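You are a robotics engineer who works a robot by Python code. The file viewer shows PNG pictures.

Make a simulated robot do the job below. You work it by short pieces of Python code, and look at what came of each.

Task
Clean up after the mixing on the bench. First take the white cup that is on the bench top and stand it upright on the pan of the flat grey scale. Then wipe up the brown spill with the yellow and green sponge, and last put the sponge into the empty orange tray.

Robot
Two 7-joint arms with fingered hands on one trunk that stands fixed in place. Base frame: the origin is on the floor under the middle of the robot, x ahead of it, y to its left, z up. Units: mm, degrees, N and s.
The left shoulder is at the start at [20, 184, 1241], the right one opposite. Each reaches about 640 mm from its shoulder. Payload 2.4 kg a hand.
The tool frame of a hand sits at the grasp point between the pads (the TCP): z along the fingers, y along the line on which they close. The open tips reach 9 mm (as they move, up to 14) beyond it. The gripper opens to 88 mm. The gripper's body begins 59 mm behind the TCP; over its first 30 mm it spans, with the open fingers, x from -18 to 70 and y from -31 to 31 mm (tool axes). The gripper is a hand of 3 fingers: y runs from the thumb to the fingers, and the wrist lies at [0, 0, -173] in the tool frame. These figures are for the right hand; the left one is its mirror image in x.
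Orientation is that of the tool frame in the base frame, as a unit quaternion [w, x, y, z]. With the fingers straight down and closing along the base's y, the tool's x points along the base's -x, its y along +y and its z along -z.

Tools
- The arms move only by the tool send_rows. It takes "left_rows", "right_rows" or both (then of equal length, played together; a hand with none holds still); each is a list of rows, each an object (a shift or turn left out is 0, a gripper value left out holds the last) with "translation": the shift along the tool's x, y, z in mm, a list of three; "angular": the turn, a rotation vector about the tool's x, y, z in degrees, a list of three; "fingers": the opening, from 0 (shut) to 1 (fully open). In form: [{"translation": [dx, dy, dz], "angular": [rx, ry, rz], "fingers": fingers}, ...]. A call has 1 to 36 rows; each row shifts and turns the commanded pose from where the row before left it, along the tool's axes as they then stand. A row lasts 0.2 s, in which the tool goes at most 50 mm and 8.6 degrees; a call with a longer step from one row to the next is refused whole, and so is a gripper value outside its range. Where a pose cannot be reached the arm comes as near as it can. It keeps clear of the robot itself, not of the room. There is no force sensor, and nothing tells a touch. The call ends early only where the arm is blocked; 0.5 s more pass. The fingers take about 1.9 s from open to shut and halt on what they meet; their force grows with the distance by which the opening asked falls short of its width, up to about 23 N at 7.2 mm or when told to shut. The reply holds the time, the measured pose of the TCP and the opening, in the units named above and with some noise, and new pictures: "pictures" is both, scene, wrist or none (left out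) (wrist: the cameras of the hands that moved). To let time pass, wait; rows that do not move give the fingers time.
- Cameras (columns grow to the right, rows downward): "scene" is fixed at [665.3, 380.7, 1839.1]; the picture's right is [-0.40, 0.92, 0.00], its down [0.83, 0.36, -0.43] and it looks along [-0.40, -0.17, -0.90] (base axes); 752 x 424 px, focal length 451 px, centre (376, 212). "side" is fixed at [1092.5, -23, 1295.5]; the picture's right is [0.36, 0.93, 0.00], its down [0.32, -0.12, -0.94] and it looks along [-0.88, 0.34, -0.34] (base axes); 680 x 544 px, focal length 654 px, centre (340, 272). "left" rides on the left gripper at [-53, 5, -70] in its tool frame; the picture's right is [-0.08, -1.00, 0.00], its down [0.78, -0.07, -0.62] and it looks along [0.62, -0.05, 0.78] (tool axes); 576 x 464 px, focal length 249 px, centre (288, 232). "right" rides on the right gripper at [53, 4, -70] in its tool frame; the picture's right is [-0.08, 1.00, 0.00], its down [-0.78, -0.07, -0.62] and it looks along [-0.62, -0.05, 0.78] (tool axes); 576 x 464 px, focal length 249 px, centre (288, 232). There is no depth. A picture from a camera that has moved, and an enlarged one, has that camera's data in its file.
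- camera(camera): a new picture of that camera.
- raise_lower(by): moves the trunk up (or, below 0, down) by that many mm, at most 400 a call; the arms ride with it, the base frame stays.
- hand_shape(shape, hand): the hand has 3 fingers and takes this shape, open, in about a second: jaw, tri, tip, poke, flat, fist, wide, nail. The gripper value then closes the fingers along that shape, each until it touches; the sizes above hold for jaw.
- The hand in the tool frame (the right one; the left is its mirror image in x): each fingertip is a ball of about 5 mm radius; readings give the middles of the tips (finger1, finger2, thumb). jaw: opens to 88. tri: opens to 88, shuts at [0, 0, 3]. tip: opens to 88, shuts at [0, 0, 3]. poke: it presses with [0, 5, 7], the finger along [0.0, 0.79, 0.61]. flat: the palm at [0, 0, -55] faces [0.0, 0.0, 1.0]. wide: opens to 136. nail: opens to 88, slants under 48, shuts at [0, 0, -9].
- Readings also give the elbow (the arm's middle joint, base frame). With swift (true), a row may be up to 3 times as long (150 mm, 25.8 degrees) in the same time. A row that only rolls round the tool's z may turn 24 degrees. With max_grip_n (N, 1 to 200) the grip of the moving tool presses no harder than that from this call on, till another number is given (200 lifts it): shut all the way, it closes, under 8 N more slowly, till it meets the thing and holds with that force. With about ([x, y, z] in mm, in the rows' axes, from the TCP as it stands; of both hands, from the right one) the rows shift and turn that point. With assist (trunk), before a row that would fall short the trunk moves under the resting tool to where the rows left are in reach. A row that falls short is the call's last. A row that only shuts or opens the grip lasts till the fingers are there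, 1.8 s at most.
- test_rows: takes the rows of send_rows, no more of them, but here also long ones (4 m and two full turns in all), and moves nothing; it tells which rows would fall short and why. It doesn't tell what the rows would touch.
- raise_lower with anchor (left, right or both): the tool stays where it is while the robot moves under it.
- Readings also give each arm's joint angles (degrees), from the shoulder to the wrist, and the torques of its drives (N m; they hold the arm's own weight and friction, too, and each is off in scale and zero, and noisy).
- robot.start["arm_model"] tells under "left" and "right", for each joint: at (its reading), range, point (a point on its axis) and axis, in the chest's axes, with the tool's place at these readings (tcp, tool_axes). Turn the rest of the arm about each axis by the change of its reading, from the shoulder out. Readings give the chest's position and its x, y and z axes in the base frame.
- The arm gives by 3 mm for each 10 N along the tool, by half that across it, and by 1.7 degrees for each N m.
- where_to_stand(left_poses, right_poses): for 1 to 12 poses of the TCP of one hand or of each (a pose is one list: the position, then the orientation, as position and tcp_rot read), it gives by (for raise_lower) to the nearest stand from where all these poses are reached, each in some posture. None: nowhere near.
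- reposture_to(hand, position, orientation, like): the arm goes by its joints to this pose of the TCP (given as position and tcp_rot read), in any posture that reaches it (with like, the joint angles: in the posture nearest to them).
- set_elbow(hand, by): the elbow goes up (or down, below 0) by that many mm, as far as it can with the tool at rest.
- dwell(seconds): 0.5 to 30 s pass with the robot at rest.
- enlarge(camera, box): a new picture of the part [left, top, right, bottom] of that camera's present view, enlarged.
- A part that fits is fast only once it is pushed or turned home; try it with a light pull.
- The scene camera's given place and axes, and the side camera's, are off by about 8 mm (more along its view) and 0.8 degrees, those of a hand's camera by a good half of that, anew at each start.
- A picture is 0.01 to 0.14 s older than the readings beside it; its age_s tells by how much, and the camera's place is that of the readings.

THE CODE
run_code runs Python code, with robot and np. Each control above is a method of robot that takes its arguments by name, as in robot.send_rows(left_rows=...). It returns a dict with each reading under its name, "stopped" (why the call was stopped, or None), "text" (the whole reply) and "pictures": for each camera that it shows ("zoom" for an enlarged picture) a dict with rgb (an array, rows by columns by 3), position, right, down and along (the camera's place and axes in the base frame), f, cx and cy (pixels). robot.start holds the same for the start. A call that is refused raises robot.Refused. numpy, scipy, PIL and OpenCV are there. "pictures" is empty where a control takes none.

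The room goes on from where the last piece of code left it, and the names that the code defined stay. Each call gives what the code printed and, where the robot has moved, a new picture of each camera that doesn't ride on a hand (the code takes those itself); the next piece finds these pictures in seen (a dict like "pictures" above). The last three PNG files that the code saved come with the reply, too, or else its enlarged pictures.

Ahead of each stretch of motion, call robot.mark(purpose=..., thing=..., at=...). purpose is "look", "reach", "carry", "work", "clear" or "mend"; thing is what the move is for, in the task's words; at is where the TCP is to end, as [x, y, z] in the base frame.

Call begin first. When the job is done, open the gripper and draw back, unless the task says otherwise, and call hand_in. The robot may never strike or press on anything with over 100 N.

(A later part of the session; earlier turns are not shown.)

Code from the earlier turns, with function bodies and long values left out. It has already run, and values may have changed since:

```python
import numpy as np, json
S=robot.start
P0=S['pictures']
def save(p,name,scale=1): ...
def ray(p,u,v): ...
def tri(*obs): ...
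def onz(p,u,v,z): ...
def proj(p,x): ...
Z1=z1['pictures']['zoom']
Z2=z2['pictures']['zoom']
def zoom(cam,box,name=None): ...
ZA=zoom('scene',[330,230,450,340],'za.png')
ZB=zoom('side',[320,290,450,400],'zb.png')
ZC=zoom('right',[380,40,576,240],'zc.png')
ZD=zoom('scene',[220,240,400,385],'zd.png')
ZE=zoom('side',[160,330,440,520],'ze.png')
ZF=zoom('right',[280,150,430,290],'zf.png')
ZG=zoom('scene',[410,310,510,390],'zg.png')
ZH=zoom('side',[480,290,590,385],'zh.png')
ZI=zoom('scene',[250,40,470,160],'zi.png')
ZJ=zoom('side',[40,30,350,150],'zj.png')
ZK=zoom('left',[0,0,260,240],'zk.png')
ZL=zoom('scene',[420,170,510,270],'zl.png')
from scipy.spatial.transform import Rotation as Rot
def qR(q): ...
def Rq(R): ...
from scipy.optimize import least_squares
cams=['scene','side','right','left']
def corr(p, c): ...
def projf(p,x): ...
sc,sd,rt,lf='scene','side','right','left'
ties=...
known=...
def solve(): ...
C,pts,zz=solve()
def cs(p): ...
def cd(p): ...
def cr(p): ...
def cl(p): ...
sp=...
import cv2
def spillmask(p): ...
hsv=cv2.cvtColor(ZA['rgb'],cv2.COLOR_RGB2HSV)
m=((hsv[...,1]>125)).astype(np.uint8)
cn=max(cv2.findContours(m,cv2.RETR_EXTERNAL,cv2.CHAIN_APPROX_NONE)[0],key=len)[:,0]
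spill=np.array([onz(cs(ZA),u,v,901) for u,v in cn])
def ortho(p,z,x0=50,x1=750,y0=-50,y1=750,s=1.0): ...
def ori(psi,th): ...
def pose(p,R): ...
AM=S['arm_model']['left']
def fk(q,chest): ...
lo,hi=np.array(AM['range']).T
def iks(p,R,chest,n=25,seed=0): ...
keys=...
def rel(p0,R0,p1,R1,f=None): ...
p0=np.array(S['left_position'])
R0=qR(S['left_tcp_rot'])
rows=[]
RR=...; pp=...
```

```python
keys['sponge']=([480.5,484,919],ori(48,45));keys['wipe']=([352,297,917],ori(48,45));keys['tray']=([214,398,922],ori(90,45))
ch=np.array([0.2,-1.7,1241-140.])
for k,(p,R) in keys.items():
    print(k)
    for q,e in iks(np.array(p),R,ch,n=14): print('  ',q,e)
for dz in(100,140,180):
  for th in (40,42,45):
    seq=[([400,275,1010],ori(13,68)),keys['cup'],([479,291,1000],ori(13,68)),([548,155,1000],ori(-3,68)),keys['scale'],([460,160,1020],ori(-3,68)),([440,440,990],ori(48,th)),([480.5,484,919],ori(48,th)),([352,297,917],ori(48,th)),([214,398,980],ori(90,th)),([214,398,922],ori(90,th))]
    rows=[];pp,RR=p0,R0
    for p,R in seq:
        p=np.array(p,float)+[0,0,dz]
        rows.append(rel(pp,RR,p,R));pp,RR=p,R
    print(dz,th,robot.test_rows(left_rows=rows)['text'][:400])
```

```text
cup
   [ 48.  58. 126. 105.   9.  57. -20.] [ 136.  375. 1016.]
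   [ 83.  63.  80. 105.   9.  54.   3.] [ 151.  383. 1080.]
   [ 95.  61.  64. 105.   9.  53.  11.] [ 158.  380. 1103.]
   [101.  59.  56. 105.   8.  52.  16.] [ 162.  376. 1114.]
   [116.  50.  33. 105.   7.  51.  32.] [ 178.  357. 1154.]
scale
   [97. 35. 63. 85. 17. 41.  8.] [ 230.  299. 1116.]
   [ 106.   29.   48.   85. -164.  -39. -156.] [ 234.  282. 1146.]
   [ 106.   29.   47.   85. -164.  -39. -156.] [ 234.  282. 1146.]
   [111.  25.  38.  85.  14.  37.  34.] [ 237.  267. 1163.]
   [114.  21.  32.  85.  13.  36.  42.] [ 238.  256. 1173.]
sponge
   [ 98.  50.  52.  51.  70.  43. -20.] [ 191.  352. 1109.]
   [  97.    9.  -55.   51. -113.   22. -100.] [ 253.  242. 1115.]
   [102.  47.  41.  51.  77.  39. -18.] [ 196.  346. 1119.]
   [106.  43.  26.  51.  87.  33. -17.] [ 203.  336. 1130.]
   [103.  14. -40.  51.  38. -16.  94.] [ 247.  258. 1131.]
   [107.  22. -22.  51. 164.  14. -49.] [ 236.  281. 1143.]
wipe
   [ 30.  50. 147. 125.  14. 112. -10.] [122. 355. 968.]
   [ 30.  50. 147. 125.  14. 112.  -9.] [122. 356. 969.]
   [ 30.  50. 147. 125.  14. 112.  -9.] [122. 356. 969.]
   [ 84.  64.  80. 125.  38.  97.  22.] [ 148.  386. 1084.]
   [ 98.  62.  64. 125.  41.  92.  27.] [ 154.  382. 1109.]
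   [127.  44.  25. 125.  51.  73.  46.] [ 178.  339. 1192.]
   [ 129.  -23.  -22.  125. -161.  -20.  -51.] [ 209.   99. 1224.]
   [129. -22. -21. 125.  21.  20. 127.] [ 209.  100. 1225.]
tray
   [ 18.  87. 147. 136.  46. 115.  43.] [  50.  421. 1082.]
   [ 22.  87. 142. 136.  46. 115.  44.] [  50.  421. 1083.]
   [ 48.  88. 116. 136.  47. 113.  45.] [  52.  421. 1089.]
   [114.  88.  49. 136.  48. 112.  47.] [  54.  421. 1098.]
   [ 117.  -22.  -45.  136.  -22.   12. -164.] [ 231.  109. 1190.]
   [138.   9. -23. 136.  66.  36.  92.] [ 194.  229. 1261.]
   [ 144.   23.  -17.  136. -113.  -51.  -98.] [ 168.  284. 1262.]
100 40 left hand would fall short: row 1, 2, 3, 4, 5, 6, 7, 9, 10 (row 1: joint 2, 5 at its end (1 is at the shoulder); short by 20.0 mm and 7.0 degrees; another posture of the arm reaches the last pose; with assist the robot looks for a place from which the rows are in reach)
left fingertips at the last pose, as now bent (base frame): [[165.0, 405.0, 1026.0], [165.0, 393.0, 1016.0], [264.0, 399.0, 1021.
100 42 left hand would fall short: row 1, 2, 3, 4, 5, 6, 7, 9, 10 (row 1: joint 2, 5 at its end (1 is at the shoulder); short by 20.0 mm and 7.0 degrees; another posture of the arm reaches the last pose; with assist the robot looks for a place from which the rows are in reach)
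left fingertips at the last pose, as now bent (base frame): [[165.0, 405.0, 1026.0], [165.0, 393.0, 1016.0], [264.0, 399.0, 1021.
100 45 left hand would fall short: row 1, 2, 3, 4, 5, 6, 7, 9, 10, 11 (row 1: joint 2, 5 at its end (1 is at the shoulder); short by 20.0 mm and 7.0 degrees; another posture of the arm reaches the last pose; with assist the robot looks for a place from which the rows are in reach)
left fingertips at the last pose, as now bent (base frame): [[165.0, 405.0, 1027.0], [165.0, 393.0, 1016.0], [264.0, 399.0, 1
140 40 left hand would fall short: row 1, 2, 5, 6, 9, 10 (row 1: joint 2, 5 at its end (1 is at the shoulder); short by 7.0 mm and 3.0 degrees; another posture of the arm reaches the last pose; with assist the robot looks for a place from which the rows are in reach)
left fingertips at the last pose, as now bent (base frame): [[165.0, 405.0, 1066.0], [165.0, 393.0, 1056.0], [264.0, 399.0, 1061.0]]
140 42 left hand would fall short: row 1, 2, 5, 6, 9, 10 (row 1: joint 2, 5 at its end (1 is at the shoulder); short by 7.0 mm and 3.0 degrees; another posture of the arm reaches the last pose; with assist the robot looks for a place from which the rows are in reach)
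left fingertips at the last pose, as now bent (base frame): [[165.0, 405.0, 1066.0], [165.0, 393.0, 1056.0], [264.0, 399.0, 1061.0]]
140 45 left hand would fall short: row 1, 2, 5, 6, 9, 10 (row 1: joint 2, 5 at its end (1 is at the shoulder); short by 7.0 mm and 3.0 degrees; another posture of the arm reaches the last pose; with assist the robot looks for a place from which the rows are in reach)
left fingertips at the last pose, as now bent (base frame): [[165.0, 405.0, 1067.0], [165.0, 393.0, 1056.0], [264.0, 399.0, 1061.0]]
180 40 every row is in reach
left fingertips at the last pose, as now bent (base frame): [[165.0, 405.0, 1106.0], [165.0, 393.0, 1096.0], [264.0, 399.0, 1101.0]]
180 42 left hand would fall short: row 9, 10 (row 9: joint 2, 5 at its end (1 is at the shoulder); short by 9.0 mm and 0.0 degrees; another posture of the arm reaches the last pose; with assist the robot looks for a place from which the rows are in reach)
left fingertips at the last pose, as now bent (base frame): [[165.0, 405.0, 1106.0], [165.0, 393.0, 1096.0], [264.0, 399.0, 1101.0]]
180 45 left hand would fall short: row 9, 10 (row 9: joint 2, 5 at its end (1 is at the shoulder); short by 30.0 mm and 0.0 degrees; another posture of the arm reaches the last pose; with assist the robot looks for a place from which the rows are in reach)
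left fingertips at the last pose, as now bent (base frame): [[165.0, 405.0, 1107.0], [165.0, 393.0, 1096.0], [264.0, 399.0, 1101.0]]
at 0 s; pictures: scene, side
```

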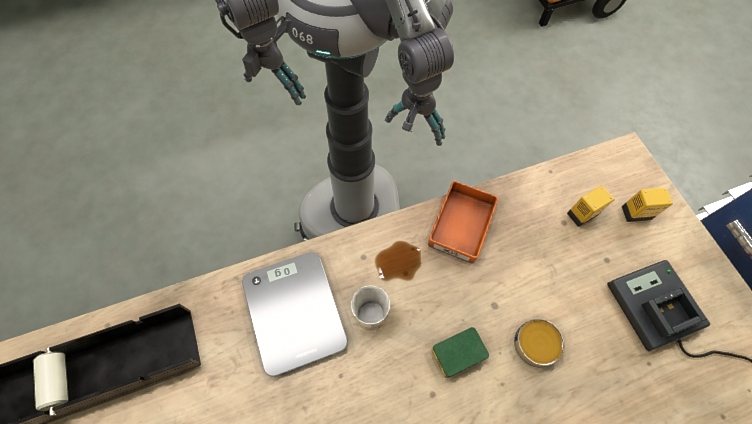

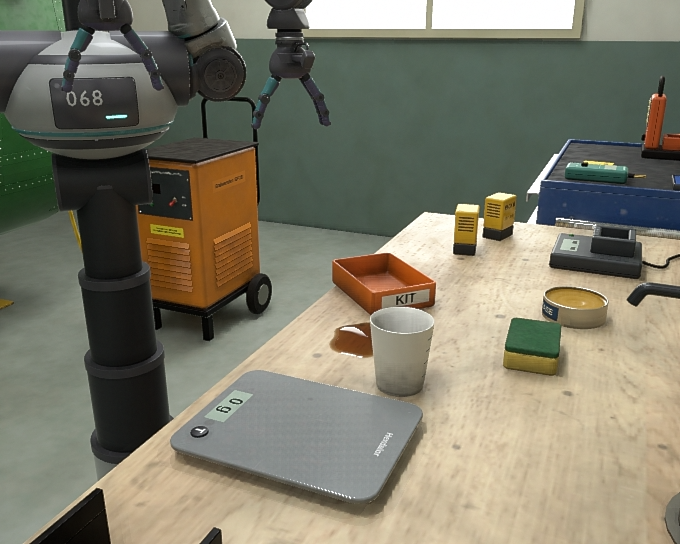

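```python
def iknear(p,R,chest,q0,w=0.02):
    def res(q):
        a,B,_=fk(q,chest);return np.r_[a-p,200*Rot.from_matrix(B@R.T).as_rotvec(),w*(q-q0)]
    o=least_squares(res,np.clip(q0,lo+.01,hi-.01),bounds=(lo,hi));return o.x,np.linalg.norm(o.fun[:6])
def follow(q,seq,chest,n=8):
    p,R,_=fk(q,chest)
    for p1,R1 in seq:
        rv=Rot.from_matrix(R.T@R1).as_rotvec();w=0
        for s in np.linspace(0,1,n+1)[1:]:
            q,e=iknear(p+(np.array(p1)-p)*s,R@Rot.from_rotvec(rv*s).as_matrix(),chest,q);w=max(w,e)
        p,R=np.array(p1,float),R1
        print('  ',p,q.round(0),fk(q,chest)[2][3].round(0),round(w,1))
    return q
Rc=ori(13,66)
cupP=np.array([482.2,292,955.])-3*ori(13,90)[:,2]
pre=cupP-80*Rc[:,2]
print(pre)
th=41
seq=[(cupP,Rc),([548,155,973],ori(-3,66)),([460,160,1020],ori(-3,66)),([440,440,990],ori(48,th)),([480.5,484,919],ori(48,th)),([352,297,917],ori(48,th)),([214,398,980],ori(90,th)),([214,398,922],ori(90,th))]
for like in ([116,50,33,115,7,60,32],[130,40,15,115,7,55,45],[140,25,0,115,7,55,60]):
    q,e=iknear(pre,Rc,ch,np.array(like,float));print(q.round(0),e,fk(q,ch)[2][3].round(0))
    follow(q,seq,ch)
    qs=np.array(S['left_joint angles'])
    print([fk(qs+(q-qs)*s,np.array([0.2,-1.7,1241]))[0].round(0).tolist() for s in np.linspace(0,1,6)])
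```

```text
[408.06638207 274.88490573 987.53893145]
[132.  61.  28. 129.  13.  62.  22.] 0.006688661948577111 [ 129.  387. 1168.]
   [479.27688981 291.32514684 955.        ] [117.  50.  34. 105.  11.  49.  30.] [ 176.  357. 1156.] 0.0
   [548. 155. 973.] [110.  26.  41.  85.  19.  36.  27.] [ 235.  272. 1160.] 0.0
   [ 460.  160. 1020.] [128.  38.  38. 118.  22.  50.  25.] [ 188.  319. 1207.] 0.0
   [440. 440. 990.] [133.  51.  24.  80.  79.  51. -11.] [ 154.  361. 1192.] 0.0
   [480.5 484.  919. ] [103.  44.  34.  45.  94.  38. -29.] [ 204.  337. 1121.] 0.0
   [352. 297. 917.] [127.  47.  28. 124.  54.  71.  40.] [ 170.  349. 1187.] 0.0
   [214. 398. 980.] [170.  84.   9. 135.  64. 115.  41.] [  51.  420. 1126.] 7.4
   [214. 398. 922.] [144.  91.  22. 135.  51. 110.  43.] [  44.  422. 1093.] 6.4
[[209.0, 249.0, 1179.0], [248.0, 248.0, 1121.0], [293.0, 223.0, 1079.0], [342.0, 198.0, 1070.0], [388.0, 208.0, 1093.0], [408.0, 275.0, 1128.0]]
[142.  44.  10. 129.  10.  58.  44.] 0.003482716322843267 [ 149.  346. 1222.]
   [479.27688981 291.32514684 955.        ] [124.  39.  17. 105.   8.  47.  48.] [ 192.  326. 1189.] 0.0
   [548. 155. 973.] [116.  18.  27.  85.  15.  32.  45.] [ 238.  245. 1183.] 0.0
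   [ 460.  160. 1020.] [137.  26.  24. 118.  17.  45.  45.] [ 187.  279. 1245.] 0.0
   [440. 440. 990.] [137.  35.   1.  80.  97.  34. -10.] [ 172.  321. 1227.] 0.0
   [480.5 484.  919. ] [106.  38.  18.  45. 110.  32. -31.] [ 212.  325. 1131.] 0.0
   [352. 297. 917.] [136.  26.   9. 124.  58.  52.  55.] [ 189.  285. 1239.] 0.0
   [214. 398. 980.] [168.  32. -18. 137.  81.  60.  56.] [  86.  317. 1290.] 0.0
   [214. 398. 922.] [152.  39. -14. 135.  68.  61.  71.] [ 128.  337. 1251.] 0.0
[[209.0, 249.0, 1179.0], [247.0, 266.0, 1136.0], [292.0, 263.0, 1102.0], [340.0, 251.0, 1087.0], [383.0, 249.0, 1098.0], [408.0, 275.0, 1128.0]]
[143.  29.   0. 129.   6.  56.  63.] 0.002224250179045091 [ 166.  299. 1253.]
   [479.27688981 291.32514684 955.        ] [127.  27.   6. 105.   5.  45.  65.] [ 206.  290. 1210.] 0.0
   [548. 155. 973.] [120.  10.  17.  85.  10.  30.  62.] [ 238.  217. 1197.] 0.0
   [ 460.  160. 1020.] [141.  15.  14. 118.  11.  42.  62.] [ 186.  239. 1266.] 0.0
   [440. 440. 990.] [125.   3. -42.  80.  46. -17.  81.] [ 227.  211. 1220.] 0.0
   [480.5 484.  919. ] [100.  14. -46.  45.  46. -26.  93.] [ 247.  260. 1121.] 0.0
   [352. 297. 917.] [135.  -6. -11. 124.  46.  24.  89.] [ 206.  164. 1253.] 0.0
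   [214. 398. 980.] [138. -19. -46. 137.  66.  -3.  92.] [ 189.  123. 1262.] 0.0
   [214. 398. 922.] [136.  -0. -31. 135.  59.  20. 101.] [ 204.  196. 1256.] 0.0
[[209.0, 249.0, 1179.0], [245.0, 276.0, 1144.0], [289.0, 285.0, 1115.0], [336.0, 280.0, 1100.0], [379.0, 272.0, 1104.0], [408.0, 275.0, 1128.0]]
at 0 s; pictures: none, as the robot has not moved
```

```python
robot.mark(purpose='reach',thing='white cup',at=cupP.round(1).tolist())
r=robot.reposture_to(hand='left',position=(pre+[0,0,140]).tolist(),orientation=[float(a) for a in Rq(Rc)],like=[142,44,10,129,10,58,44])
print(r['text'])
if r['stopped'] is None:
    r=robot.raise_lower(by=-140);print(r['text'])
L1=robot.camera(camera='left')['pictures']['left'];save(L1,'l1.png',1.6)
```

```text
t: 2.6
left_position: [407.9, 275.1, 1128.3]
left_tcp_rot: [0.54, -0.094, 0.834, 0.06]
left_opening: 87.8
left_shape: jaw
left_fingertips: [[-8.2, 48.6, 2.9], [8.2, 49.3, 3.6], [0.1, -50.3, 2.9]]
left_joint angles: [141.5, 44.2, 10.6, 129.3, 10.6, 58.1, 43.8]
left_joint torques: [4.82, -2.77, 1.62, -0.95, -0.22, 0.11, -0.01]
left_elbow: [149.8, 345.6, 1360.5]
right_position: [275.0, 18.3, 1239.3]
right_tcp_rot: [0.001, 0.0, 1.0, 0.001]
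right_opening: 87.9
right_shape: jaw
right_fingertips: [[8.0, 48.8, 4.1], [-7.7, 49.1, 4.1], [-0.3, -50.1, 2.9]]
right_joint angles: [152.1, -0.7, 53.9, 87.9, -22.6, -75.3, -33.5]
right_joint torques: [4.7, 2.13, 0.75, -1.92, 0.05, 0.0, 0.01]
right_elbow: [147.6, -161.1, 1443.6]
trunk travel left (down, up): [-455.0, 375.0]
chest position: [0.3, -1.6, 1240.8]
chest axes: [[1.0, 0.0, -0.0002], [0.0, 1.0, -0.0001], [0.0002, 0.0001, 1.0]]
t: 4.9
left_position: [408.8, 274.4, 988.0]
left_tcp_rot: [0.54, -0.093, 0.834, 0.06]
left_opening: 87.8
left_shape: jaw
left_fingertips: [[-8.2, 48.6, 2.9], [8.2, 49.3, 3.6], [0.1, -50.3, 2.9]]
left_joint angles: [141.6, 44.3, 10.5, 129.5, 10.6, 58.1, 43.7]
left_joint torques: [4.51, -1.87, 2.01, -0.99, -0.27, 0.25, 0.03]
left_elbow: [148.6, 348.8, 1223.4]
right_position: [276.6, 17.1, 1100.0]
right_tcp_rot: [0.001, 0.0, 1.0, 0.001]
right_opening: 87.9
right_shape: jaw
right_fingertips: [[8.0, 48.8, 4.1], [-7.7, 49.1, 4.1], [-0.3, -50.1, 2.9]]
right_joint angles: [152.1, -0.6, 54.1, 87.8, -22.8, -75.5, -33.3]
right_joint torques: [4.45, 1.83, 0.52, -1.62, -0.01, 0.08, 0.02]
right_elbow: [147.1, -159.1, 1305.4]
trunk travel left (down, up): [-315.0, 515.0]
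chest position: [-0.2, 0.9, 1100.6]
chest axes: [[1.0, 0.0, -0.0002], [0.0, 1.0, -0.0001], [0.0002, 0.0001, 1.0]]
at 5 s; pictures: scene, side, l1.png
```

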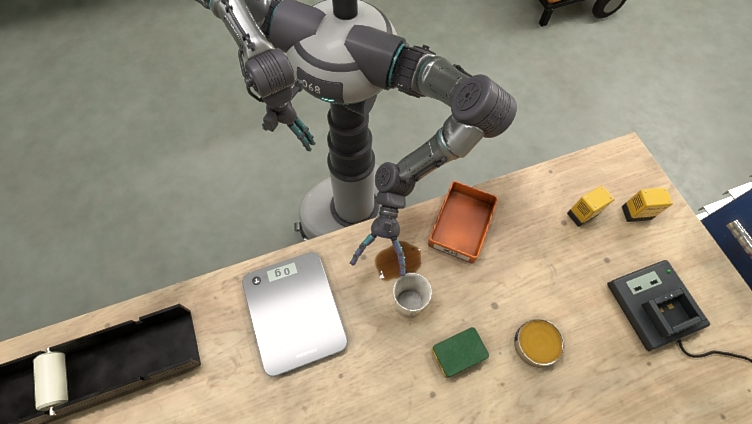

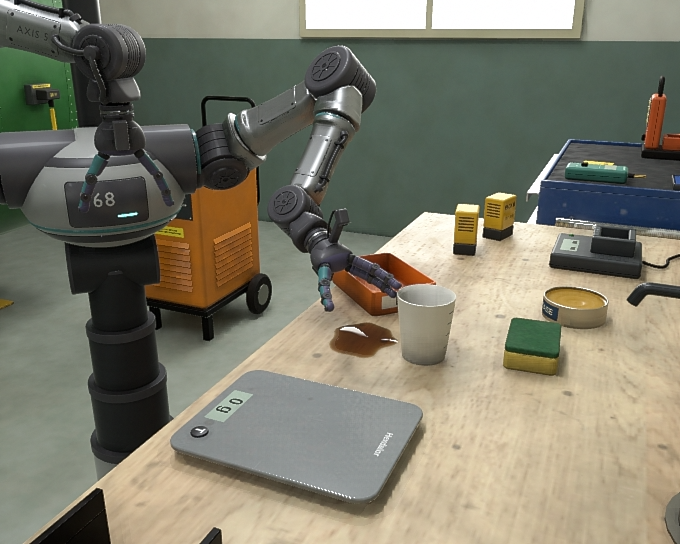

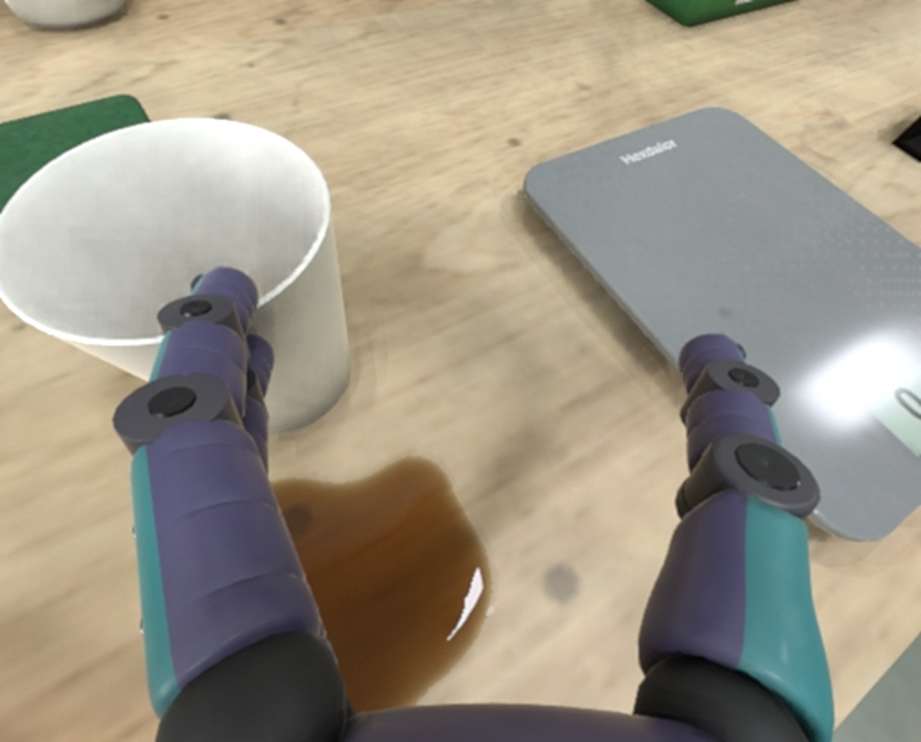

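```python
ZM=zoom('scene',[340,220,460,335],'zm.png')
ZN=zoom('side',[310,250,470,380],'zn.png')
print(tri((cs(seen['scene']),412,292),(cd(seen['side']),426.5,295)))
for t in r['left_fingertips']:
    print((np.array(r['left_position'])+qR(r['left_tcp_rot'])@np.array(t)).round(1))
```

```text
(array([427.1, 354. , 985.7]), [0.1, 0.1])
[404.  323.1 994.3]
[397.9 322.5 979. ]
[422.4 225.9 986.7]
at 5 s; pictures: zm.png, zn.png
```

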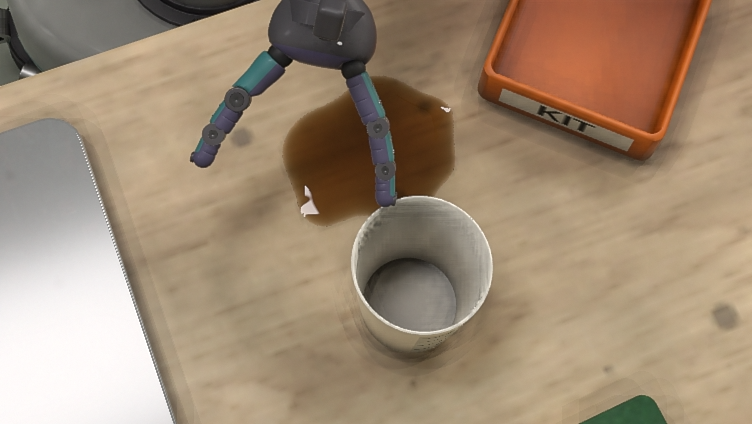

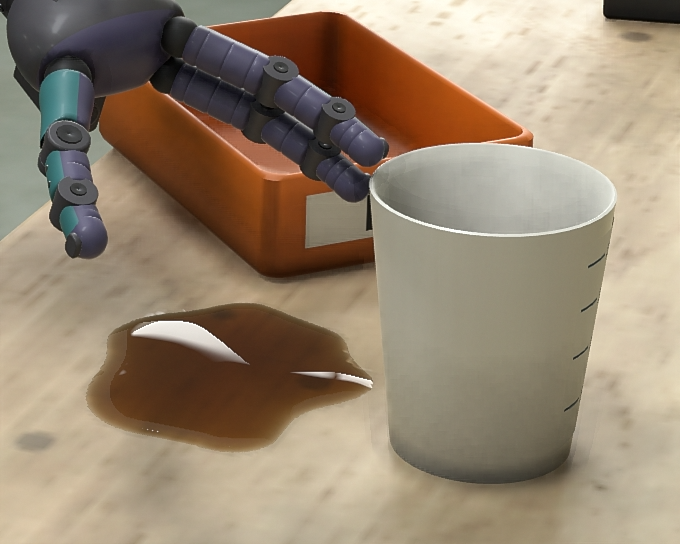

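```python
print(tri((cs(ZM),422,265),(cd(ZN),493,188)))
cup=tri((cs(ZM),422,265),(cd(ZN),493,188))[0][:2]
from scipy.interpolate import PchipInterpolator, CubicSpline
def cur(r): return np.array(r['left_position'],float),qR(r['left_tcp_rot'])
def psith(R):
    z=R[:,2];return np.degrees(np.arctan2(-R[0,1],R[1,1])),np.degrees(np.arccos(-z[2]))
def spline(wps,n,ease=True):
    """wps: list of [x,y,z,psi,th]; n poses along a smooth curve"""
    W=np.array(wps,float);d=np.diff(W,axis=0)
    L=np.r_[0,np.cumsum(np.sqrt((d[:,:3]**2).sum(1)+((d[:,3:]*4)**2).sum(1)))]
    f=PchipInterpolator(L,W) 
    s=np.linspace(0,1,n+1)[1:]
    if ease is True: s=0.35*s+0.65*(3*s*s-2*s**3)
    elif ease=='out': s=0.3*s+0.7*np.sin(s*np.pi/2)
    elif ease=='in': s=0.3*s+0.7*(1-np.cos(s*np.pi/2))
    return [(w[:3],ori(w[3],w[4])) for w in f(s*L[-1])]
def mkrows(start,poses,f=None):
    p,R=start;rows=[]
    for i,(p1,R1) in enumerate(poses):
        rows.append(rel(p,R,p1,R1,None if f is None else (f[i] if np.ndim(f) else f)));p,R=np.array(p1,float),R1
    print('rows',len(rows),'max step',round(max(np.linalg.norm(a['translation']) for a in rows),1),round(max(np.linalg.norm(a['angular']) for a in rows),1))
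    return rows
FP=[]
for x,sg in((8,1),(-8,1),(0,-1)):
    P=np.array([[22,-60],[38.7,-32],[47,-10.5],[49,3]])
    for a,b in zip(P[:-1],P[1:]):
        for s in np.linspace(0,1,6): y,z=a+(b-a)*s;FP.append([x,sg*y,z])
FP=np.array(FP)
def cupclear(p,R,c,z0=901):
    X=p+FP@R.T;rr=np.linalg.norm(X[:,:2]-c,axis=1);h=X[:,2]-z0
    rc=27.5+9.3*np.clip(h,0,84)/84
    return round(float((np.hypot(np.maximum(rr-rc,0),np.maximum(h-84,0))-6).min()),1)
st=cur(r);ps,tt=psith(st[1]);print(ps,tt)
HC=28
Rc=ori(HC,66);cupP=np.r_[cup,955]-2*ori(HC,90)[:,2];pre=cupP-58*Rc[:,2]
path=spline([list(st[0])+[ps,tt],[384,280,988,17,66],[370,305,984,24,66],list(pre)+[HC,66]],7)
for p,R in path: print(p.round(0),cupclear(p,R,cup))
for s in np.linspace(0,1,6): print(cupclear(pre+(cupP-pre)*s,Rc,cup),end=' ')
rows=mkrows(st,path)
full=rows+mkrows(path[-1],[(cupP,Rc),(cupP+[0,0,45],Rc),(np.array([548,155,1000.]),ori(-3,66)),(np.array([548,155,973.]),ori(-3,66))])
print(robot.test_rows(left_rows=full)['text'])
```

```text
(array([426.3, 354.7, 985.4]), [0.2, 0.2])
12.712260313106144 65.84236433453063
[400. 275. 988.] 5.7
[388. 278. 988.] 12.9
[379. 284. 988.] 20.3
[371. 297. 985.] 26.4
[370. 310. 983.] 28.7
[374. 322. 980.] 27.7
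[378. 329. 979.] 26.5
26.5 20.0 14.6 10.7 8.6 5.2 rows 7 max step 14.9 3.5
rows 4 max step 234.0 31.0
every row is in reach
left fingertips at the last pose, as now bent (base frame): [[556.0, 205.0, 979.0], [550.0, 205.0, 964.0], [548.0, 106.0, 972.0]]
at 5 s; pictures: scene, side
```

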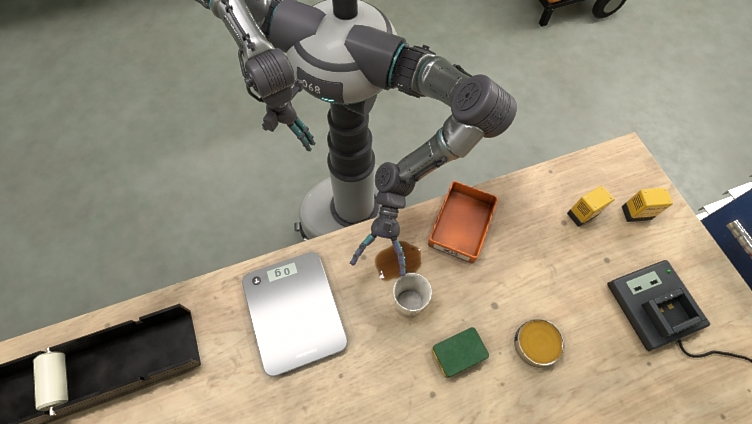

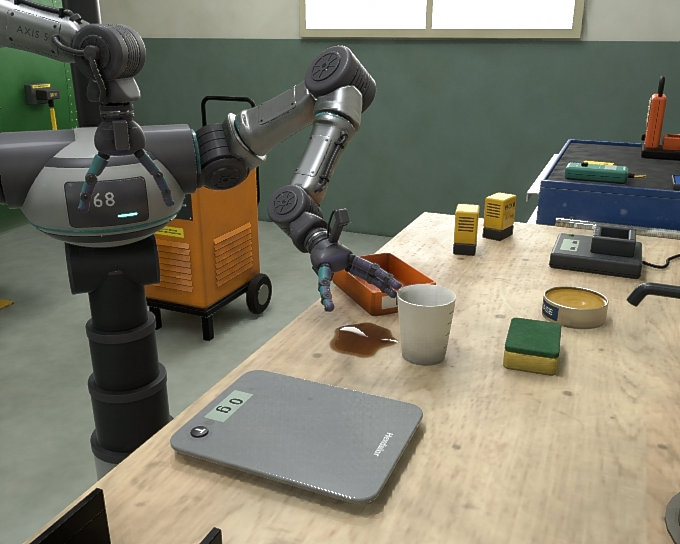

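```python
pre=cupP-45*Rc[:,2]
path=spline([list(st[0])+[ps,tt],[390,281,987,16,66],[379,307,981,23,66],list(pre)+[HC,66]],6)
cl_=[cupclear(p,R,cup) for p,R in path];print(cl_)
assert min(cl_)>4
robot.mark(purpose='reach',thing='white cup',at=cupP.round(1).tolist())
r=robot.send_rows(left_rows=mkrows(st,path),pictures='wrist')
def show(r):
    p,R=cur(r);print('t',r['t'],'stopped',r['stopped'],p,np.round(psith(R),1),'roll',round(np.degrees(np.arcsin(R[2,1])),1),'open',r['left_opening'],r['left_joint angles'],r['left_joint torques'],r['left_elbow'],r['chest position'])
show(r);print(pre)
L2=r['pictures']['left']
def overlay(p,pts,name,scale=1.6):
    im=cv2.resize(p['rgb'],None,fx=scale,fy=scale,interpolation=cv2.INTER_CUBIC)
    for x in pts:
        u,v=projf(p,x)*scale
        if abs(u)<5000 and abs(v)<5000: cv2.circle(im,(int(round(u)),int(round(v))),2,(255,0,0),-1)
    save(im,name)
def circ(c,rad,z,n=36): return [[c[0]+rad*np.cos(a),c[1]+rad*np.sin(a),z] for a in np.linspace(0,2*np.pi,n,endpoint=False)]
overlay(cl(L2),circ(cup,36.8,985)+circ(cup,27.5,901),'l2.png')
```

```text
[5.7, 11.1, 15.8, 18.9, 19.4, 19.3]
rows 6 max step 16.1 3.9
t 6.5 stopped None [388.5 335.4 971.8] [28.5 66.2] roll -0.0 open 87.8 [140.6, 48.2, 6.1, 128.5, 14.8, 67.4, 46.4] [4.32, -3.09, 2.05, -0.82, -0.11, 0.27, 0.02] [143.6, 362.2, 1208.4] [-0.2, 1.0, 1100.5]
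[388.23653049 334.46129426 973.30314894]
at 7 s; pictures: scene, side, l2.png
```

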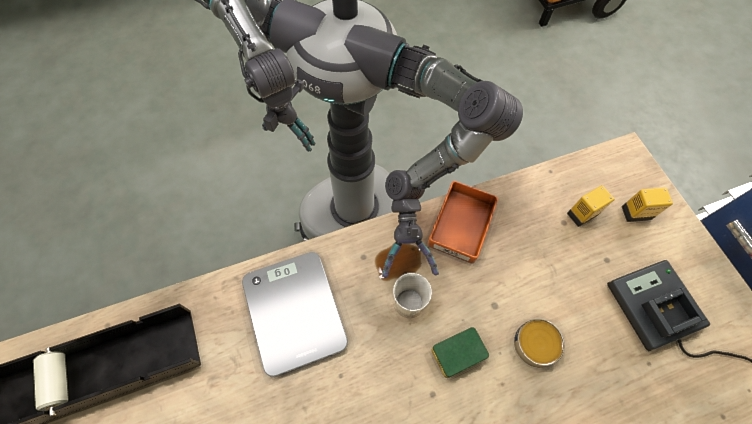

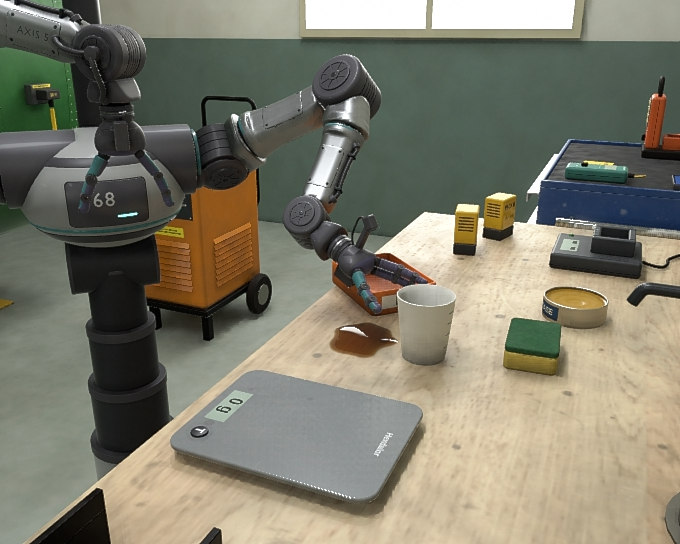

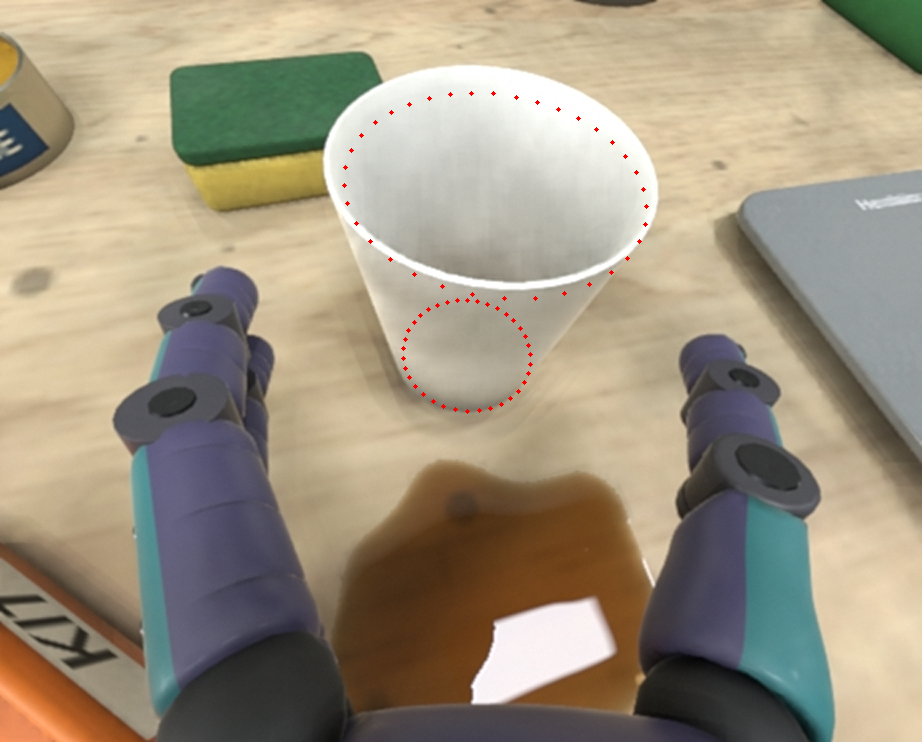

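```python
def corr(p,c,hand=False):
    B=np.stack([p['right'],p['down'],p['along']],1) if hand else np.eye(3)
    R=Rot.from_rotvec(B@np.radians(c[3:])).as_matrix()
    q=dict(p);q['position']=np.array(p['position'])+B@c[:3]
    for k in['right','down','along']: q[k]=R@np.array(p[k])
    return q
k=1.6
ties['knotA'][0].append((lf,L1,561/k,582/k))
ties['k1'][0].extend([(lf,L1,298/k,517/k),(lf,L2,461/k,506/k)])
ties['logo'][0].append((lf,L1,648/k,152/k))
ties['k5'][0].extend([(lf,L1,514/k,143/k),(lf,L2,719/k,164/k)])
ties['k3'][0].append((lf,L2,33/k,280/k))
rimobs=[(lf,L2,u/k,v/k) for u,v in[(324,160),(345,108),(400,75),(470,65),(560,83),(630,130),(658,190),(640,245),(590,277),(520,290),(440,278),(370,240),(338,205)]]
rimobs+=[(lf,L1,u/k,v/k) for u,v in[(200,118),(280,137),(331,205),(310,265),(100,343),(30,325),(20,190),(100,135)]]
rimobs+=[(sc,ZM,351,265),(sc,ZM,493,265),(sc,ZM,422,196),(sc,ZM,422,334),(sd,ZN,369,186),(sd,ZN,617,192),(sd,ZN,485,143),(sd,ZN,500,236)]
def solve():
    names=list(ties)
    X0=np.concatenate([np.zeros(24),[902,920,940]]+[pts[n] if n in pts else tri(*[(p,u,v) for c,p,u,v in ties[n][0]])[0] for n in names]+[[426,355,985,37]])
    A=np.linspace(0,2*np.pi,720)
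    def res(X):
        C={c:X[6*i:6*i+6] for i,c in enumerate(cams)};r=[]
        cc=lambda c,p:corr(p,C[c],c in(rt,lf))
        for c in cams:
            s=1 if c in(sc,sd) else .55
            r+=list(C[c][:3]/(6*s))+list(C[c][3:]/(.55*s))
        for j,n in enumerate(names):
            x=X[27+3*j:30+3*j]
            for c,p,u,v in ties[n][0]:
                q=cc(c,p);dist=np.linalg.norm(x-q['position'])
                r+=list((projf(q,x)-[u,v])*dist/p['f']/(1.5 if ties[n][1]==3 or c==lf else 0.8))
            if ties[n][1]: r.append((x[2]-X[23+ties[n][1]])/0.4)
        for c,p,u,v,x in known:
            q=cc(c,p);dist=np.linalg.norm(np.array(x)-q['position'])
            r+=list((projf(q,x)-[u,v])*dist/p['f']/2.0)
        for c,p,u,v in rimobs:
            o,d=ray(cc(c,p),u,v);x=o+d*(X[-2]-o[2])/d[2]
            r.append((np.linalg.norm(x[:2]-X[-4:-2])-X[-1])/1.0)
        return np.array(r)
    o=least_squares(res,X0,loss='soft_l1');X=o.x
    C={c:X[6*i:6*i+6] for i,c in enumerate(cams)}
    for c in cams: print(c,C[c].round(2))
    print('z',X[24:27].round(1),'cost',o.cost,'rim',X[-4:].round(1),res(X)[-len(rimobs):].round(1))
    P={n:X[27+3*j:30+3*j] for j,n in enumerate(names)}
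    for n in names: print(n,P[n].round(1),[(projf(corr(p,C[c],c in(rt,lf)),P[n])-[u,v]).round(1).tolist() for c,p,u,v in ties[n][0]])
    return C,P,X[24:27],X[-4:]
known+=[(sc,ZM,386,197,[404,323.1,994.3]),(sc,ZM,204,157,[422.4,225.9,986.7]),(sd,ZN,370,149,[404,323.1,994.3]),(sd,ZN,352,185,[397.9,322.5,979]),(sd,ZN,89,239,[422.4,225.9,986.7])]
C,pts,zz,rim=solve()
def cr(p): return corr(p,C['right'],True)
def cl(p): return corr(p,C['left'],True)
for c,p,u,v,x in known: print(c,(projf(corr(p,C[c]),x)-[u,v]).round(1))
overlay(cl(L2),circ(rim[:2],rim[3],rim[2])+circ(rim[:2],27.5,zz[0]),'l2.png')
```

```text
scene [ 2.22  0.26 -2.76  0.75 -0.28  1.21]
side [ 2.33 -1.53  0.64  0.06 -0.18 -0.21]
right [ 2.2   2.    0.2  -0.27  0.09 -0.19]
left [-2.95  2.63  6.34 -0.36 -0.08  0.05]
z [901.2 919.1 940.3] cost 17.744370402344497 rim [425.  355.  985.7  37.2] [-0.4 -0.   0.2  0.3  0.  -0.4 -0.   0.7  0.6  0.6  0.3 -0.3 -0.4  0.3
 -0.7 -0.2  0.4 -0.1  0.4 -0.1  1.  -0.3  0.1 -0.7 -0.2 -0.4 -0.  -0.3
 -0.1]
knotA [375.6 225.5 901.1] [[-0.1, 0.3], [0.3, 0.1], [-0.3, -0.6], [0.9, 0.4]]
k1 [370.6 323.9 901.2] [[0.2, 0.3], [-0.1, 0.2], [-0.7, 1.7], [0.4, 0.4]]
k2 [312.3 316.5 901.3] [[-0.5, 1.1], [0.0, -0.4], [-0.0, 0.5]]
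d1 [496.5  58.5 919. ] [[0.6, 0.5], [-1.1, -0.5], [-0.2, 0.2]]
d2 [454.5 100.9 919. ] [[-0.4, -0.0], [-0.6, 0.1], [1.2, -0.1]]
d3 [471.3 117.1 919. ] [[-0.2, -0.9], [0.7, 0.3], [0.1, 0.5]]
d4 [513.8  75.1 919.1] [[0.1, 0.0], [0.6, 0.5], [-0.6, -0.3]]
T [522.6  49.  921.1] [[0.6, -0.0], [-1.1, 0.3], [0.2, 0.5]]
logo [607.7 213.  919. ] [[0.1, 0.4], [-0.2, -0.6], [-0.1, -0.1], [0.2, 0.2]]
k3 [356.2 520.2 901.2] [[0.1, 0.0], [-0.3, -0.5], [0.3, 0.1]]
k4 [570.7 466.4 901.2] [[-0.1, 0.2], [-0.1, -0.8]]
k5 [615.2 291.2 901.3] [[0.2, -0.1], [0.6, 0.5], [0.2, 0.0], [0.2, 0.7]]
k6 [109.1 603.2 901.2] [[-0.0, -0.1], [-0.2, -0.1]]
t1 [136.7 338.4 940.3] [[0.6, -1.6], [-0.2, 0.9], [-0.2, -0.8]]
t2 [133.6 443.  940.2] [[-0.6, -1.2], [-0.7, -1.0], [-1.0, -0.6]]
t3 [287.6 448.7 940.3] [[-0.6, -0.9], [0.8, 0.1]]
t4 [291.  342.8 940.4] [[0.5, -1.5], [3.6, 0.4], [-0.9, -0.3]]
rim [481.9 293.  985.2] [[-0.2, -0.3], [0.8, 0.2]]
scene [0.2 1.5]
scene [-1.   0.5]
scene [6.2 0.7]
scene [-0.7 -2. ]
scene [ 1.2 -1.5]
side [1.2 1.2]
side [2.5 0.9]
side [ 0.2 -0.5]
side [ 1.3 -0.4]
scene [-3.5  1.2]
scene [-2.5  1.4]
side [-3.5  1.8]
side [2.4 5.9]
side [-2.5  3.5]
at 7 s; pictures: l2.png
```

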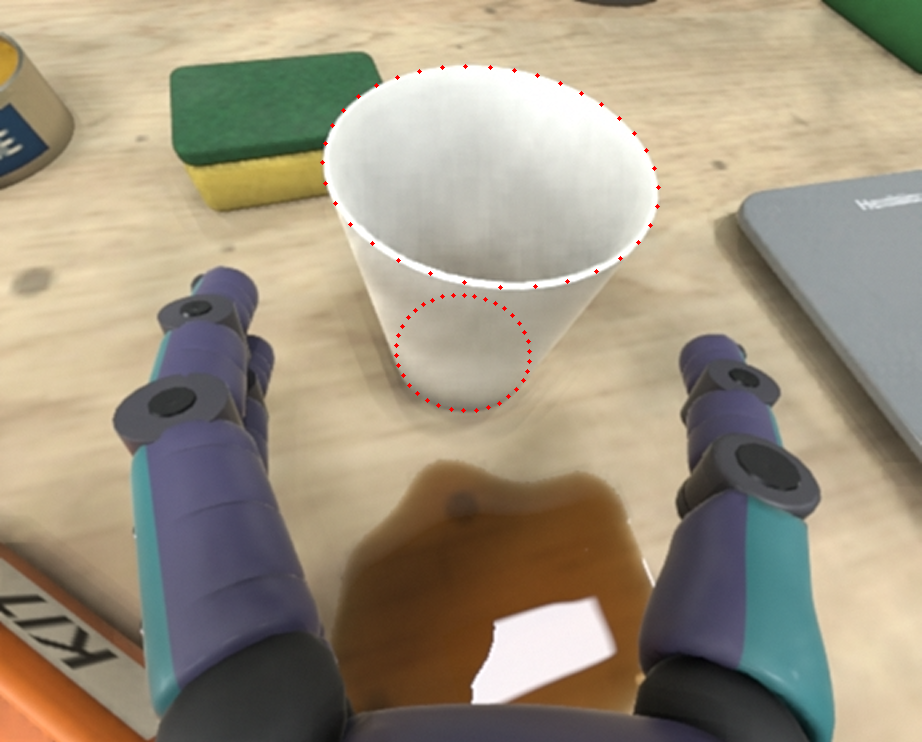

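```python
cup=rim[:2].copy()
cupP=np.r_[cup,956]-0.5*ori(HC,90)[:,2]
robot.mark(purpose='reach',thing='white cup',at=cupP.round(1).tolist())
st=cur(r)
path=spline([list(st[0])+list(psith(st[1])),list(cupP)+[HC,66]],4,ease='out')
rows=mkrows(st,path)+[{'fingers':0.0}]
r=robot.send_rows(left_rows=rows,max_grip_n=10,pictures='wrist');show(r);print(r['left_fingertips'])
L3=r['pictures']['left'];overlay(cl(L3),circ(rim[:2],rim[3],rim[2])+circ(rim[:2],27.5,zz[0]),'l3.png')
ZO=zoom('side',[340,240,480,380]);overlay(cd(ZO),circ(rim[:2],rim[3],rim[2])+circ(rim[:2],27.5,zz[0]),'zo.png',1)
ZP=zoom('scene',[360,225,460,330]);overlay(cs(ZP),circ(rim[:2],rim[3],rim[2]),'zp.png',1)
```

```text
rows 4 max step 15.0 0.2
t 9.4 stopped None [423.3 356.1 956.3] [28.  66.2] roll -0.0 open 64.3 [132.9, 47.0, 9.3, 115.7, 13.2, 59.1, 46.9] [5.41, -2.41, 1.84, -1.07, -0.17, 0.2, -0.02] [157.5, 357.3, 1195.6] [-0.1, 0.9, 1100.6]
[[-8.1, 36.2, 3.0], [7.4, 35.3, 3.9], [-0.2, -37.3, 3.1]]
at 9 s; pictures: scene, side, l3.png, zo.png, zp.png
```

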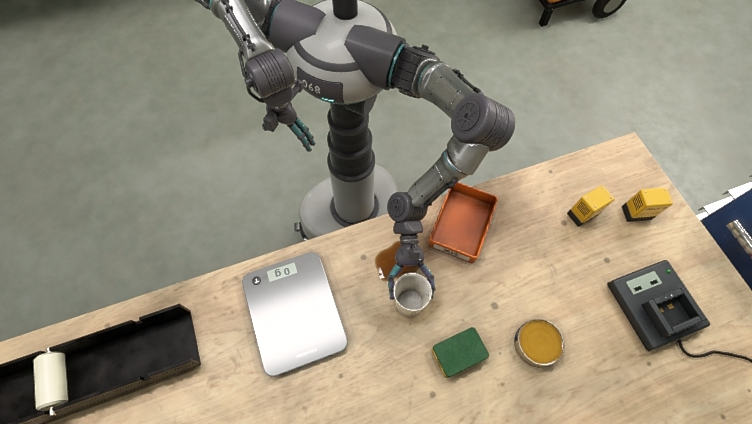

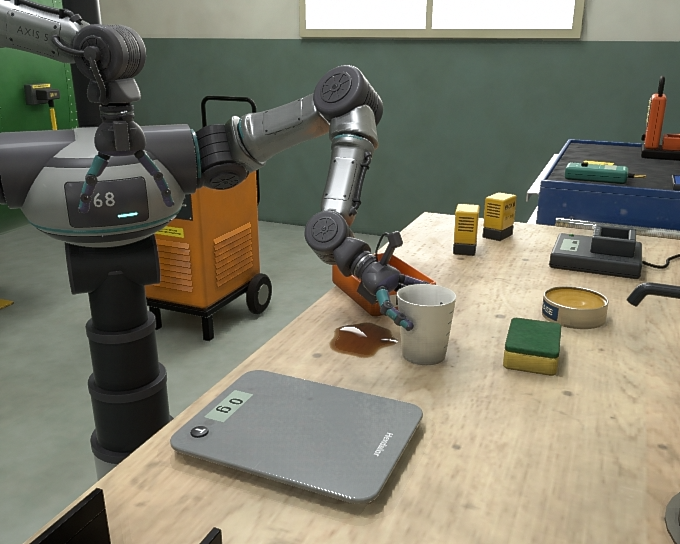

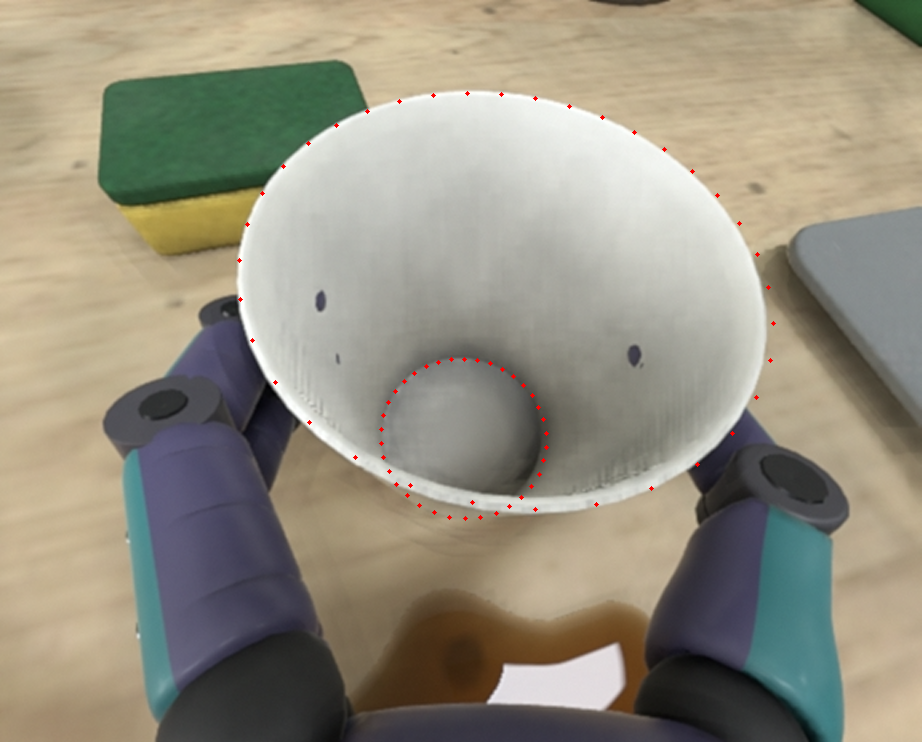

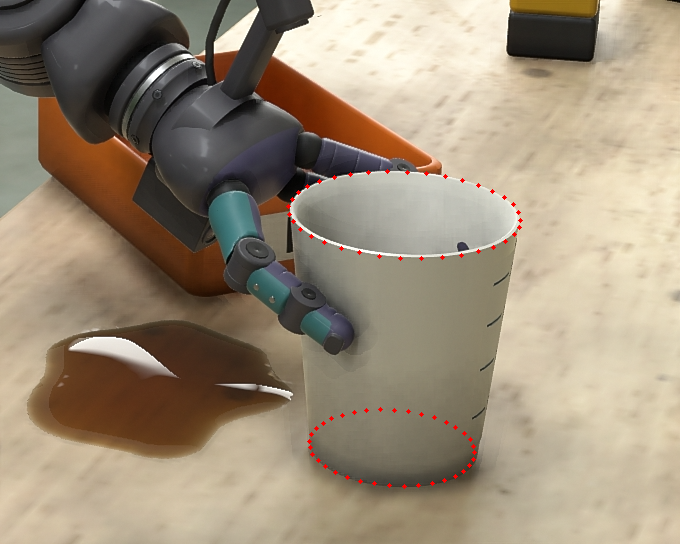

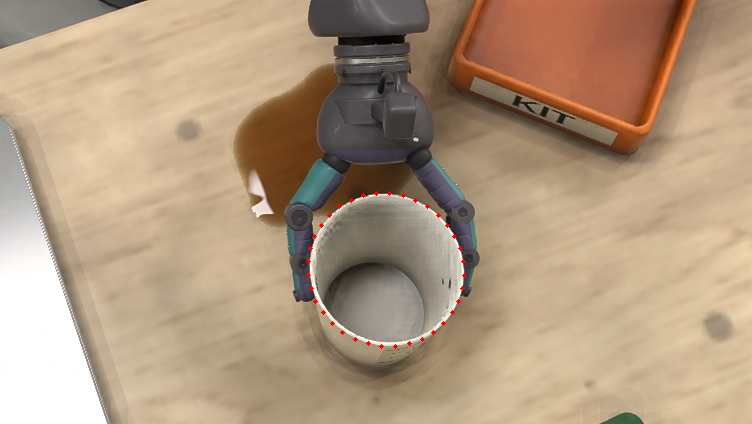

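```python
scq=np.array([onz(cs(ZD),u,v,919) for u,v in[(172,103),(400,28),(494,318),(250,406)]]);print(scq.mean(0))
st=cur(r);zpick=st[0][2]
place=np.array([550,156,zpick+18])
robot.mark(purpose='carry',thing='white cup',at=place.round(1).tolist())
tt=psith(st[1])[1]
path=spline([list(st[0])+[28,tt],[430,348,992,27,tt],[480,275,1012,14,tt],[540,172,1003,0,tt],[550,156,place[2]+10,-2,tt]],13)
r=robot.send_rows(left_rows=mkrows(st,path),pictures='wrist');show(r)
L4=r['pictures']['left']
p,R=cur(r);c4=p[:2]+np.array([1,-1.5]);dz=p[2]-zpick
overlay(cl(L4),circ(c4,rim[3],rim[2]+dz)+circ(c4,27.5,zz[0]+dz),'l4.png')
ZO=zoom('side',[200,280,420,490]);overlay(cd(ZO),circ(c4,rim[3],rim[2]+dz)+circ(c4,27.5,zz[0]+dz),'zo.png',1)
```

```text
[544.6 149.7 919. ]
rows 13 max step 29.5 4.3
t 12.5 stopped None [550.1 151.8 985.2] [-2.2 65.9] roll -0.1 open 60.5 [117.5, 18.2, 29.7, 84.8, 20.5, 32.6, 39.7] [8.3, 0.27, 1.94, -1.72, -0.22, 0.24, 0.03] [235.7, 247.0, 1190.1] [-0.1, 0.9, 1100.6]
at 12 s; pictures: scene, side, l4.png, zo.png
```

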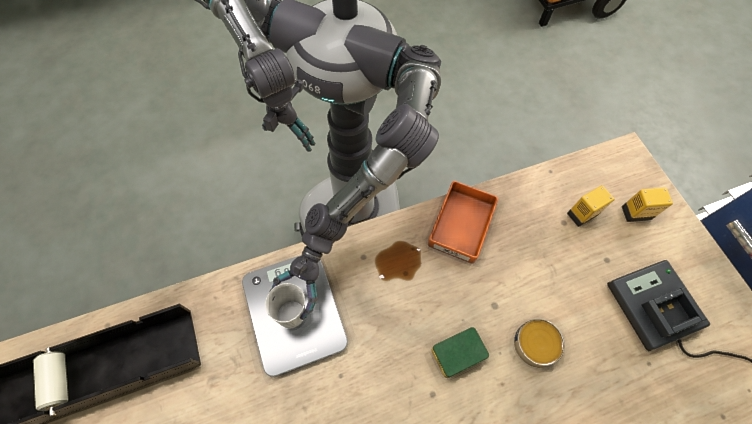

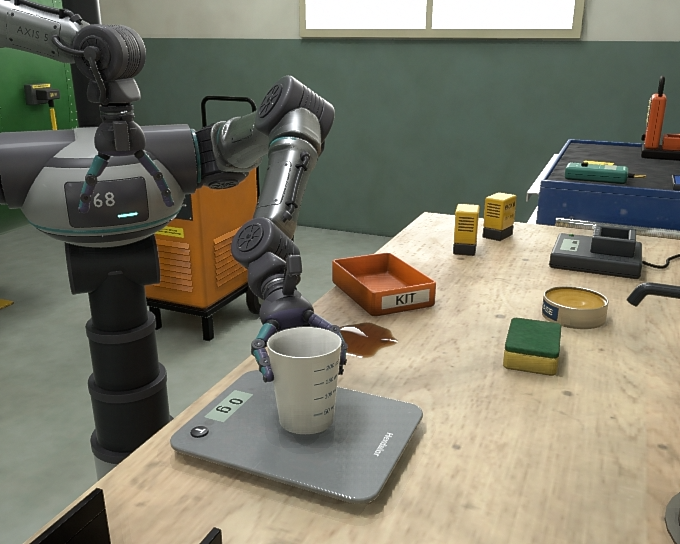

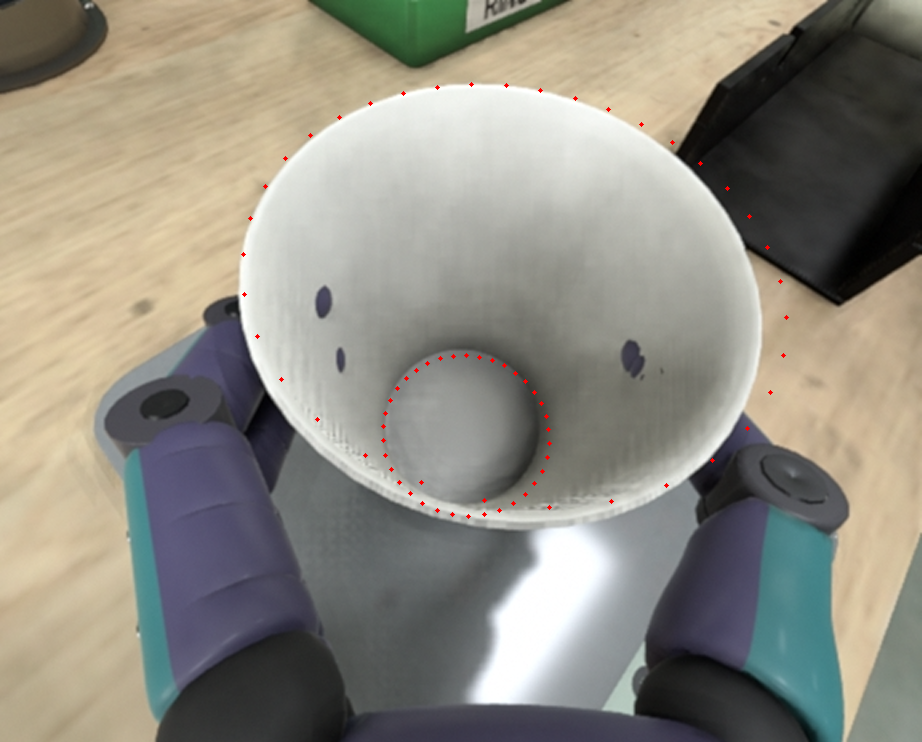

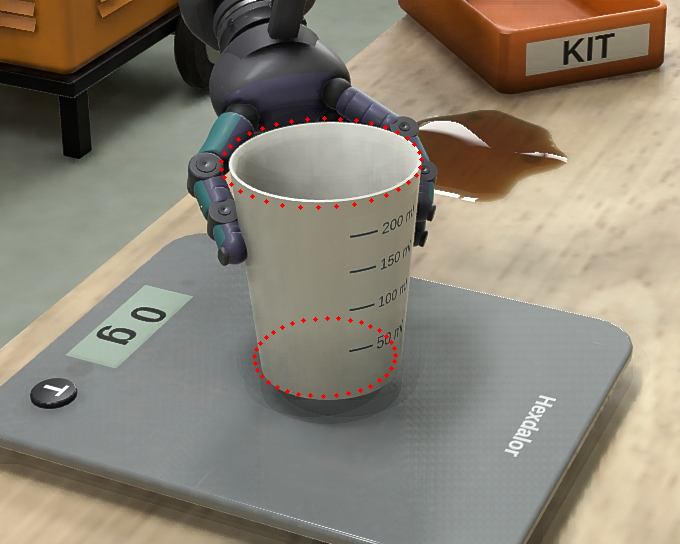

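```python
st=cur(r)
tgt=np.array([550,153,974.0])
robot.mark(purpose='carry',thing='white cup',at=tgt.tolist())
path=spline([list(st[0])+list(psith(st[1])),list(tgt)+[-2.2,66.1]],3,ease='out')
r=robot.send_rows(left_rows=mkrows(st,path));show(r)
p,R=cur(r);c4=p[:2]+np.array([1,0.5])
ZO=zoom('side',[200,290,380,460]);overlay(cd(ZO),circ(c4,rim[3],rim[2]+18)+circ(c4,27.5,zz[1]),'zo.png',1)
```

```text
rows 3 max step 5.1 0.1
t 13.6 stopped None [550.1 155.2 973.2] [-2.2 66.1] roll -0.1 open 60.3 [115.2, 18.8, 30.4, 84.1, 18.1, 33.3, 40.6] [6.8, 0.09, 0.95, -1.06, 0.13, -0.08, -0.01] [238.3, 248.3, 1179.2] [-0.3, 0.8, 1100.6]
at 14 s; pictures: scene, side, zo.png
```

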